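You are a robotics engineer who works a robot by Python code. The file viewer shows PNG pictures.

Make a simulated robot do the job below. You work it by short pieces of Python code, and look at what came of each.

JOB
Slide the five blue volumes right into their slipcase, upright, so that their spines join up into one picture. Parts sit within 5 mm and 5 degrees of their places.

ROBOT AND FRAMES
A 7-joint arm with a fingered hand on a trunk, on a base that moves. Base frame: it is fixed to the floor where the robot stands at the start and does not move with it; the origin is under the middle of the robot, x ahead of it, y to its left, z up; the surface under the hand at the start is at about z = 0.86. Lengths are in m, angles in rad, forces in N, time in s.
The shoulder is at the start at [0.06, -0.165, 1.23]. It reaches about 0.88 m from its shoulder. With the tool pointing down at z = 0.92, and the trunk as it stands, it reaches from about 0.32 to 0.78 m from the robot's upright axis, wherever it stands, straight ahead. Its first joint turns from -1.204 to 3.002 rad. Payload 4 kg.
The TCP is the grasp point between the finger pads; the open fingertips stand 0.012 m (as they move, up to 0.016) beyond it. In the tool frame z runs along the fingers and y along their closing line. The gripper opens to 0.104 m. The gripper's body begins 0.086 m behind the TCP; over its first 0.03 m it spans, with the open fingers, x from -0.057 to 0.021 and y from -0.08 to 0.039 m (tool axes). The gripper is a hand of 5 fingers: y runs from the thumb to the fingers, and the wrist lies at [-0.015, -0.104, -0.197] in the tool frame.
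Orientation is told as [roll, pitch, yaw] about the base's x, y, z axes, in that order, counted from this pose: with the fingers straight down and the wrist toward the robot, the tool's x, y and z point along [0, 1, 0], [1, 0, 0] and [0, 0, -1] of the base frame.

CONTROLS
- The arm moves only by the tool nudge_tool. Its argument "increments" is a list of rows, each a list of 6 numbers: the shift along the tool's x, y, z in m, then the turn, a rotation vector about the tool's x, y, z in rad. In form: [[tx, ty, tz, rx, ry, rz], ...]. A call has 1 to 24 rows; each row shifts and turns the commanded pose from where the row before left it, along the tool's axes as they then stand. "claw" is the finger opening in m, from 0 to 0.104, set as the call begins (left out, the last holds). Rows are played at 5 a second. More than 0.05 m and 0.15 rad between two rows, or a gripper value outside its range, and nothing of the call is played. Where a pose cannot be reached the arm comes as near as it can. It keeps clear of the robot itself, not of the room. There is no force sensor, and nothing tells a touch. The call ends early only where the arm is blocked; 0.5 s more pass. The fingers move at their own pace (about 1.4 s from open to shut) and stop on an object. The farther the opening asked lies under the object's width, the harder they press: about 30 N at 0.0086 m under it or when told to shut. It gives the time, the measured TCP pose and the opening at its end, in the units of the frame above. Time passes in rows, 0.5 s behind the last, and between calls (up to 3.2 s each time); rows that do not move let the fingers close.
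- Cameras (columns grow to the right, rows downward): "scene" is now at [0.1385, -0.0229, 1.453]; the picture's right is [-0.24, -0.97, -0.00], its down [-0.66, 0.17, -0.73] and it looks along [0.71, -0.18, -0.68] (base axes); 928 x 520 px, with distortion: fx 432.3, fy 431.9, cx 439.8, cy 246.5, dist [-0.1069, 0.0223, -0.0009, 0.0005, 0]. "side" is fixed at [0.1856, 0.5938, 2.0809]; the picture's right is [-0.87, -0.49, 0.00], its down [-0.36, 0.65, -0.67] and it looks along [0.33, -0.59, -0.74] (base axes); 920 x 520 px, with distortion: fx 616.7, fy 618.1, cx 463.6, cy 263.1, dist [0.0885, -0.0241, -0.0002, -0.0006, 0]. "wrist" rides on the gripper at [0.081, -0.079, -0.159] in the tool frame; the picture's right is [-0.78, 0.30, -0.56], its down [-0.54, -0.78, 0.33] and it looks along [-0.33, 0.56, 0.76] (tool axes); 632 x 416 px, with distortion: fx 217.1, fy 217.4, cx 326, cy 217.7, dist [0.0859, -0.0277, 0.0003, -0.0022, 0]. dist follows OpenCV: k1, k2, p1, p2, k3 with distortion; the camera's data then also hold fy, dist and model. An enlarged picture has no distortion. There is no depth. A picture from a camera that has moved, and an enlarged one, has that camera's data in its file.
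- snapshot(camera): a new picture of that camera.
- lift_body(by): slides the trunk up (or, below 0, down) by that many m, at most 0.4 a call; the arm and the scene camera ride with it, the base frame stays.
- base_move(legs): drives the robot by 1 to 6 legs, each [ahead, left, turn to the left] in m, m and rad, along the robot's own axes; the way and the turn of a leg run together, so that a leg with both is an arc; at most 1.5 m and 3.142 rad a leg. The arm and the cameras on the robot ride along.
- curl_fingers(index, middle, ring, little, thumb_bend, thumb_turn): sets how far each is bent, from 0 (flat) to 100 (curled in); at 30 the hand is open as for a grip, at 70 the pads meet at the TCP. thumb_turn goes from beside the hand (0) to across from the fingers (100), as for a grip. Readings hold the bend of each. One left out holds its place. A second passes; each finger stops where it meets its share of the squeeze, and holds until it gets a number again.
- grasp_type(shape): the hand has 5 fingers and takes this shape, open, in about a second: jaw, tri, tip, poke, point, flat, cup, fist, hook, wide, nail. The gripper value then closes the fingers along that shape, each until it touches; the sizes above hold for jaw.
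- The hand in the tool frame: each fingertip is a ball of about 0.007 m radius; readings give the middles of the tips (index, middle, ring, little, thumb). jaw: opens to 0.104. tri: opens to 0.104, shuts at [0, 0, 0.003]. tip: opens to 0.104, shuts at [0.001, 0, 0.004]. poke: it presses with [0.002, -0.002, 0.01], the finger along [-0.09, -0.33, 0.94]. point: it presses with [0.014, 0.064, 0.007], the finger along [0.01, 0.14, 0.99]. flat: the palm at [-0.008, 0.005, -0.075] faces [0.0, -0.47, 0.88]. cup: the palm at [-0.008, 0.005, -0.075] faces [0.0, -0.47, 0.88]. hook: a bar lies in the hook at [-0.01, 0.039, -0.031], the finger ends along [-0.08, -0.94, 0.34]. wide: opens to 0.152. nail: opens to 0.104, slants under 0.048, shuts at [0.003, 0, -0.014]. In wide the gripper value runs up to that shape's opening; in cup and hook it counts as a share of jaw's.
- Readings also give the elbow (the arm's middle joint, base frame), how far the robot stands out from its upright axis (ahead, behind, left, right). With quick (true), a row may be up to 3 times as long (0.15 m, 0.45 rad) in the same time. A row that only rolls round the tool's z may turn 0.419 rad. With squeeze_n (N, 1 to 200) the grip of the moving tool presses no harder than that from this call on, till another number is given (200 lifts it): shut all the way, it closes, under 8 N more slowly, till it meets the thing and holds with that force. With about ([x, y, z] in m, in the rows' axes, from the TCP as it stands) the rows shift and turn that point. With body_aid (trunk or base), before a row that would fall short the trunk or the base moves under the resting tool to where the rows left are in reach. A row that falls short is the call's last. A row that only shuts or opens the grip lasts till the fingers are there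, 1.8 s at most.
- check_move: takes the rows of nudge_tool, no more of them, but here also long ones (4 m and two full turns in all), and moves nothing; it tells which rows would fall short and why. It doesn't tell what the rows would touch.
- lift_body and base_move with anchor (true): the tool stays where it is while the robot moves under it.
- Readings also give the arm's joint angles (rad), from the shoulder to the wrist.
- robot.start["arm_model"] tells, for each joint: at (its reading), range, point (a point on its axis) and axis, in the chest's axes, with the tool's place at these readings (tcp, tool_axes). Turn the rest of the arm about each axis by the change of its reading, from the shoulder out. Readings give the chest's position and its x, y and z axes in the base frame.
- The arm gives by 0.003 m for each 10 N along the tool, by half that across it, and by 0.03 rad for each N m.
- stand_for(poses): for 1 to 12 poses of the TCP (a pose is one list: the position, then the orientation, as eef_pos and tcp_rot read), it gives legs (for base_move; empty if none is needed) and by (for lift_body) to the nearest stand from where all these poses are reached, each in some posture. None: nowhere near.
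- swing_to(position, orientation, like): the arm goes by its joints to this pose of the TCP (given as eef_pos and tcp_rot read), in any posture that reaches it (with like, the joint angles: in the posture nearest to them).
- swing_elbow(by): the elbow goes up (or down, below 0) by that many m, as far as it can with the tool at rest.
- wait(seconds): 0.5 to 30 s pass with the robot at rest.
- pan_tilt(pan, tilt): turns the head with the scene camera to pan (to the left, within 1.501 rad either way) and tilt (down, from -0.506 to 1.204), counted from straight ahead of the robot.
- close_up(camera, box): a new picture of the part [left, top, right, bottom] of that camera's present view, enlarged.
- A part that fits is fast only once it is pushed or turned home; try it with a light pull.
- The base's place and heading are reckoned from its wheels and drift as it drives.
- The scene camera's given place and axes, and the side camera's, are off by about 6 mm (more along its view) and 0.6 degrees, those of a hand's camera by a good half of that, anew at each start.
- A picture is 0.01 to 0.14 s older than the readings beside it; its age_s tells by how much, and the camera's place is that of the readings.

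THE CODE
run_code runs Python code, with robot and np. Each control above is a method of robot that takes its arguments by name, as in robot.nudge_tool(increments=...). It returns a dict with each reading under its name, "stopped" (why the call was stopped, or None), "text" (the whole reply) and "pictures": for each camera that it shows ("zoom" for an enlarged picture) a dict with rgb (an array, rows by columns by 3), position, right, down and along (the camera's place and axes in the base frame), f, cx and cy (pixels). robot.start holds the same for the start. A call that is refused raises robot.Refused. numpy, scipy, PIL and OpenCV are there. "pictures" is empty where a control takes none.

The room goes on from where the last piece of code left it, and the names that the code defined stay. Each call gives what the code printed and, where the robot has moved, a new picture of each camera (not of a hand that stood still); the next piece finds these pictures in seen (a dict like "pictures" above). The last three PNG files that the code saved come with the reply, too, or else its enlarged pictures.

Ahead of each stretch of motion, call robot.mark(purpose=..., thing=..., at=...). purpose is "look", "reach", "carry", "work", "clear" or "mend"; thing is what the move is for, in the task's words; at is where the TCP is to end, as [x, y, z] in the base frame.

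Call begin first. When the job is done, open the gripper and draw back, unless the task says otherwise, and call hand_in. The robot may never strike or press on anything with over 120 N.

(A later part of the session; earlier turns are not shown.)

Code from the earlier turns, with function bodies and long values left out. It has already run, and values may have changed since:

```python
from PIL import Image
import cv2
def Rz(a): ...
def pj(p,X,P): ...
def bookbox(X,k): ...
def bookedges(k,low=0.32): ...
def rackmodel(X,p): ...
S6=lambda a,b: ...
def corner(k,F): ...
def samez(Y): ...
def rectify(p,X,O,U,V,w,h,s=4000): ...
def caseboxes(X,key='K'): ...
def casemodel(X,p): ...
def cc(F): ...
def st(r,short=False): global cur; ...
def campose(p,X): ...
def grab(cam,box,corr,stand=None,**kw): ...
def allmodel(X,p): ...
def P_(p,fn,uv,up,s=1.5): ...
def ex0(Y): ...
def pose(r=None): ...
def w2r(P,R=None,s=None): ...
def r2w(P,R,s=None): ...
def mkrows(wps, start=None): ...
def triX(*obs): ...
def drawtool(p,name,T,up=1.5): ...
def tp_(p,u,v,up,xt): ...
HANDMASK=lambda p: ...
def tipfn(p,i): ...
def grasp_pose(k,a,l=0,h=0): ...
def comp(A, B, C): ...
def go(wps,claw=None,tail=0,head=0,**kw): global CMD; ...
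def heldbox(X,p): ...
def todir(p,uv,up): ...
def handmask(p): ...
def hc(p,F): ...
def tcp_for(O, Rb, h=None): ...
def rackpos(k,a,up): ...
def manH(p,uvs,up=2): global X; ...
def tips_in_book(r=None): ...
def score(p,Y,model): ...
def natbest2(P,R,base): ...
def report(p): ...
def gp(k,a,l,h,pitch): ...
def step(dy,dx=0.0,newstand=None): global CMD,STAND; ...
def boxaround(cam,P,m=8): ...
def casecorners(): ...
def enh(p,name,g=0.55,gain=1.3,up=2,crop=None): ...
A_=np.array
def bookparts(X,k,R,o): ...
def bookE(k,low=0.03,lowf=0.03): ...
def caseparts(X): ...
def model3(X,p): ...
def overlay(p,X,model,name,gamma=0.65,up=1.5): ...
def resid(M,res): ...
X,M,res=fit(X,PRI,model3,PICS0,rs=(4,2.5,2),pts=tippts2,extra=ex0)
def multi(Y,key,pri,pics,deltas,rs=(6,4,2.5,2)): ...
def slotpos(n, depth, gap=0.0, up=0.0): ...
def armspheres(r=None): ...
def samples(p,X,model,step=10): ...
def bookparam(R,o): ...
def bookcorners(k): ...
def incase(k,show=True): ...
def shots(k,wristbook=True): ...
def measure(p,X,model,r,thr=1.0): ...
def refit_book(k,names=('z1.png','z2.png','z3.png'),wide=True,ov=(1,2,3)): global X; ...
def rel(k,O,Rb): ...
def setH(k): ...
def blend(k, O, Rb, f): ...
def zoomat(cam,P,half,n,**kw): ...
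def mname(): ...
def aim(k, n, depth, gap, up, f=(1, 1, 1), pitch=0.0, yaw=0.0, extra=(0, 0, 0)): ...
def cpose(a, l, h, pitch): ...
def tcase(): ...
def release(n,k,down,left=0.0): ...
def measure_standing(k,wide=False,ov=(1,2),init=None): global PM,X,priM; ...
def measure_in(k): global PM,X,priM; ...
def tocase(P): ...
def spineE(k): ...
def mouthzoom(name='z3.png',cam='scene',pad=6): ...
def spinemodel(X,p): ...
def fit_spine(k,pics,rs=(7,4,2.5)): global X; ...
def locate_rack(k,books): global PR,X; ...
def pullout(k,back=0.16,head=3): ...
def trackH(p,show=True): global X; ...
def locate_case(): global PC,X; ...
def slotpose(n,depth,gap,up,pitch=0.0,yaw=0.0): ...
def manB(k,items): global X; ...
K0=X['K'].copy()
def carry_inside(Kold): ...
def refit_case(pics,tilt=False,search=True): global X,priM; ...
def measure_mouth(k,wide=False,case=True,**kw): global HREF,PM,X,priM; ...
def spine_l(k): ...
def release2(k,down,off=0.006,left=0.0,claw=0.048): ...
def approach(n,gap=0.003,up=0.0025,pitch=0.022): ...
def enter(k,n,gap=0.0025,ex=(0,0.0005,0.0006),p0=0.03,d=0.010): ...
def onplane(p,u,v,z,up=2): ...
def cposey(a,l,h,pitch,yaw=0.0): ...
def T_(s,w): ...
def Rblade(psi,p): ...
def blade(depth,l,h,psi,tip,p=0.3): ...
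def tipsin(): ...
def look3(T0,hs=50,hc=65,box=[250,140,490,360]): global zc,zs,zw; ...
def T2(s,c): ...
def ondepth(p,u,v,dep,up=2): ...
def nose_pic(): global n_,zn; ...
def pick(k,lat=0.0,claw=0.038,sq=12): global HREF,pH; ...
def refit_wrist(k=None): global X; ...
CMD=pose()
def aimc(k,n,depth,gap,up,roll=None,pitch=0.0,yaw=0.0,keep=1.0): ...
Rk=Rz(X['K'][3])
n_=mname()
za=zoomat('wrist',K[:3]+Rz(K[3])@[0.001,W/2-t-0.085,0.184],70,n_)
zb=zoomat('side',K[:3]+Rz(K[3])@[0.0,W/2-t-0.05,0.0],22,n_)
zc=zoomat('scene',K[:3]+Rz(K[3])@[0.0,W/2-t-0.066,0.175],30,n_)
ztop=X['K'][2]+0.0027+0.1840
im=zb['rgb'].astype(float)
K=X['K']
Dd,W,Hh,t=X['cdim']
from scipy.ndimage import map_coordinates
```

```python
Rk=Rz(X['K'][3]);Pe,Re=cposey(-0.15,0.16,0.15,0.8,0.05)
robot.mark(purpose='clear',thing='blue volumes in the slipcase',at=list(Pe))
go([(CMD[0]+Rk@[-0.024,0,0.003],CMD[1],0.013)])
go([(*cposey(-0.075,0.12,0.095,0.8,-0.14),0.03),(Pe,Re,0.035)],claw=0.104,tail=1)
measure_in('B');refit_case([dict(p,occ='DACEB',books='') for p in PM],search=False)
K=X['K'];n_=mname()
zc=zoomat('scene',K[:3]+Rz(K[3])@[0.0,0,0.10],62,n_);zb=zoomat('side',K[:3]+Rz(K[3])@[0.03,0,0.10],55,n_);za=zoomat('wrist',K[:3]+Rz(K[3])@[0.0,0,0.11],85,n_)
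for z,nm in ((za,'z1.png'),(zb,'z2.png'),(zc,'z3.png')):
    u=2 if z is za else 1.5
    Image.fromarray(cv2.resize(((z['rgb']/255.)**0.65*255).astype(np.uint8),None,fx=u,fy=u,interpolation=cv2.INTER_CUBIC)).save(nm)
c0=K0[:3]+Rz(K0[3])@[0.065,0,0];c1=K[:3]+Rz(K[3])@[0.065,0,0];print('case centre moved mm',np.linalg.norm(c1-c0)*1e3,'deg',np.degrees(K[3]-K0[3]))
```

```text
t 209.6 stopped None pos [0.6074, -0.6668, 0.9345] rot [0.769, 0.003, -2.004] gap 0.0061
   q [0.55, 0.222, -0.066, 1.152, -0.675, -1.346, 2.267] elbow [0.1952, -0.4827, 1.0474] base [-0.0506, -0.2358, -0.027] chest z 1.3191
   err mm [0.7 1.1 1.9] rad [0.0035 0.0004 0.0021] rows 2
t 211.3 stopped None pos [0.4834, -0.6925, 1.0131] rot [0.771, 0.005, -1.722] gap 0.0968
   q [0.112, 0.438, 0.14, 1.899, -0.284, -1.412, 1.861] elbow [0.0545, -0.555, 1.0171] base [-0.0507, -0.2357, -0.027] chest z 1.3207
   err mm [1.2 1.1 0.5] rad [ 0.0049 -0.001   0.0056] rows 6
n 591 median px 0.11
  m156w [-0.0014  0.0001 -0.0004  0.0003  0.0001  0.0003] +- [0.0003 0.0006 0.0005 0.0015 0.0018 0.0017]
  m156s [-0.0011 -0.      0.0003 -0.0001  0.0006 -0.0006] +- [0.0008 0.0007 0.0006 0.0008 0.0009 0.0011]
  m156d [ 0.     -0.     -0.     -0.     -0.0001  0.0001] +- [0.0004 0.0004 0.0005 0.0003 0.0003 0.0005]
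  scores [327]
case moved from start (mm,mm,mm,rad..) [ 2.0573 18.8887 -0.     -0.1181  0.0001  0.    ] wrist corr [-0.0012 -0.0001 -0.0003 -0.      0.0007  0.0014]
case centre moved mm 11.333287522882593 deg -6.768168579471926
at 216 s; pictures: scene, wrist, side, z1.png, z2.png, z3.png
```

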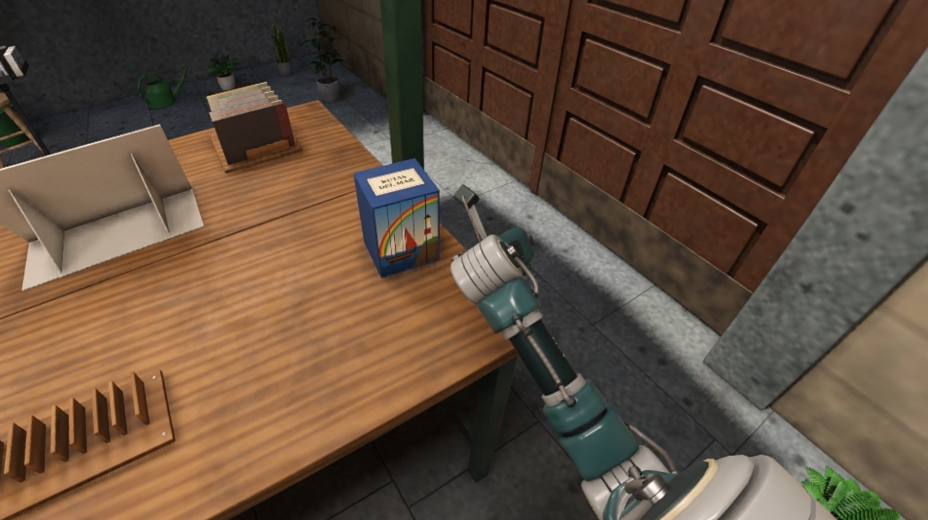

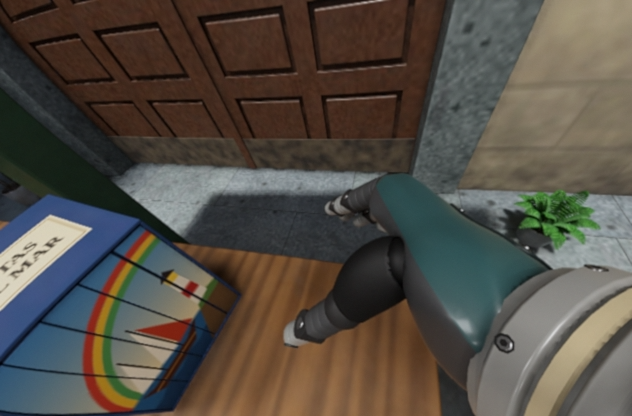

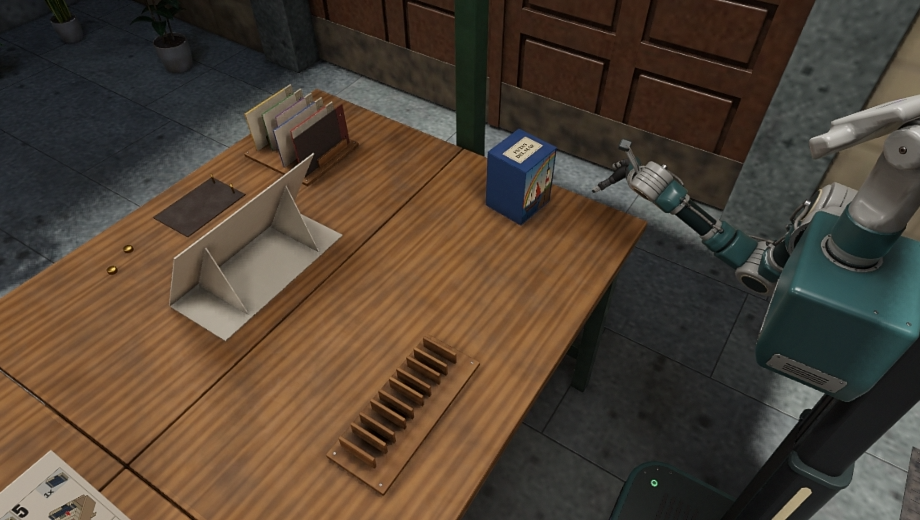

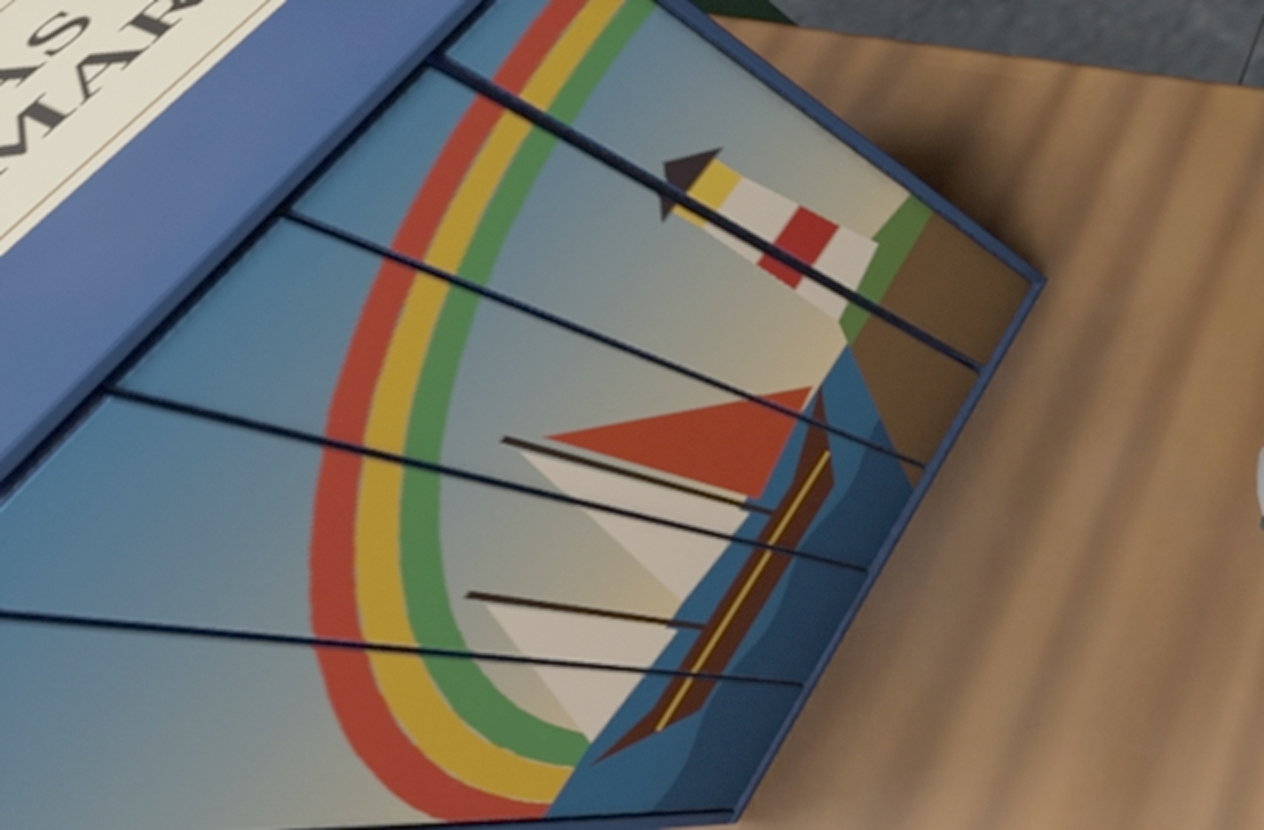

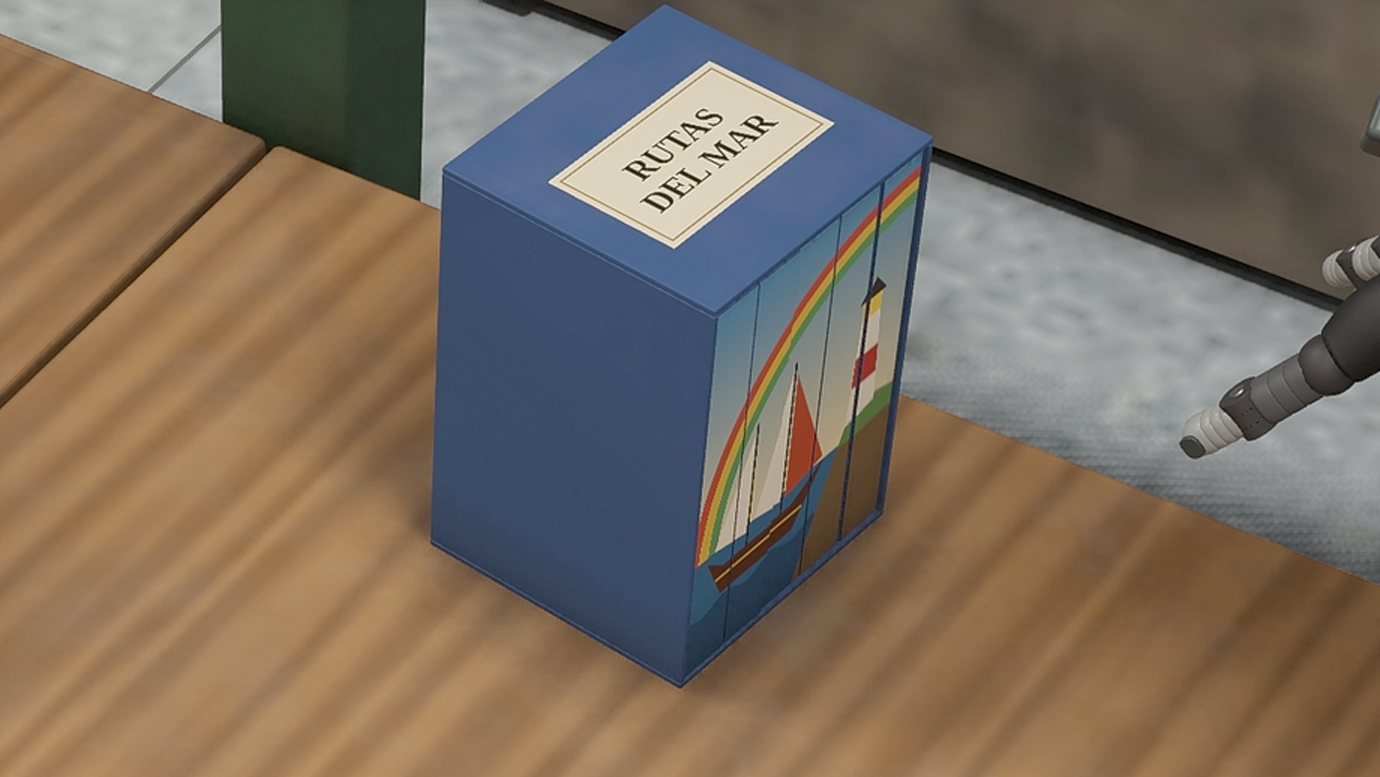

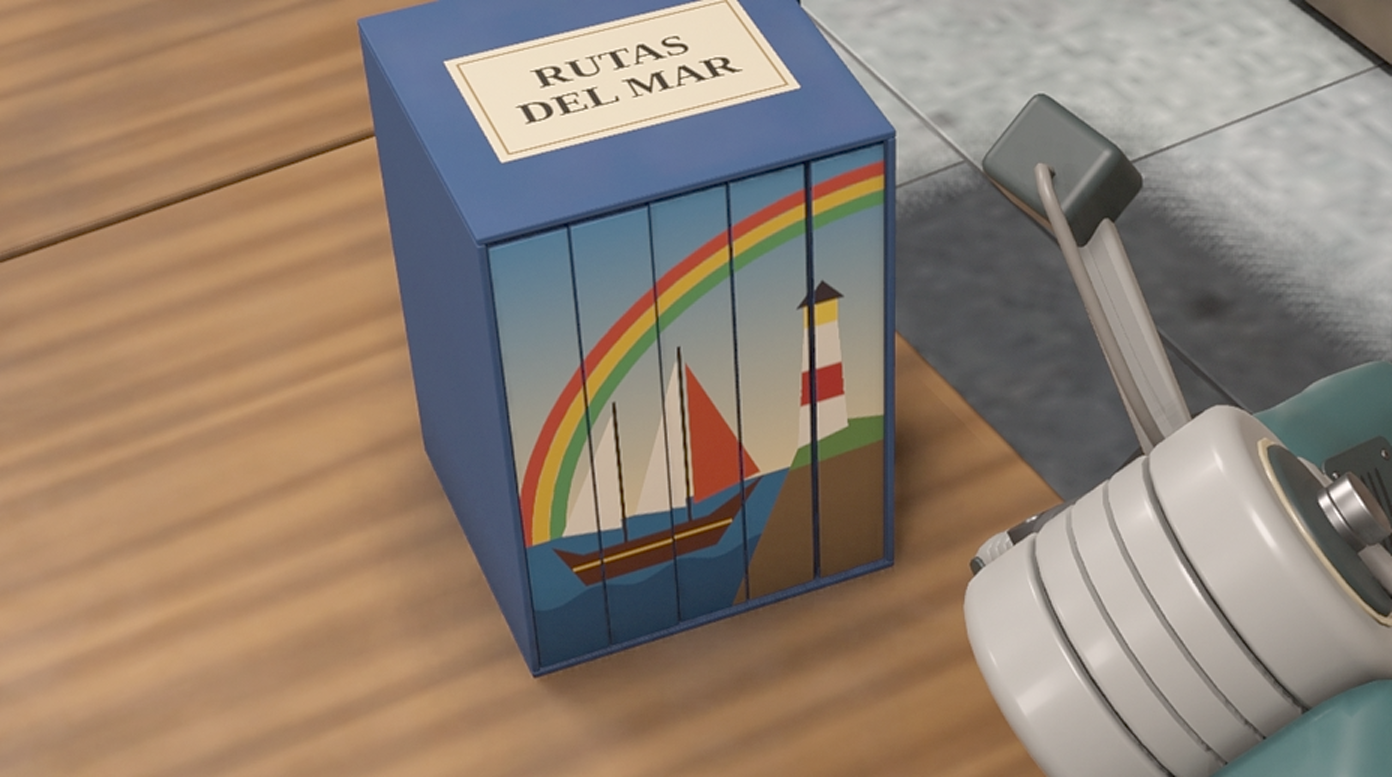

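Request:
hand_in()

```text
Handed in.
```

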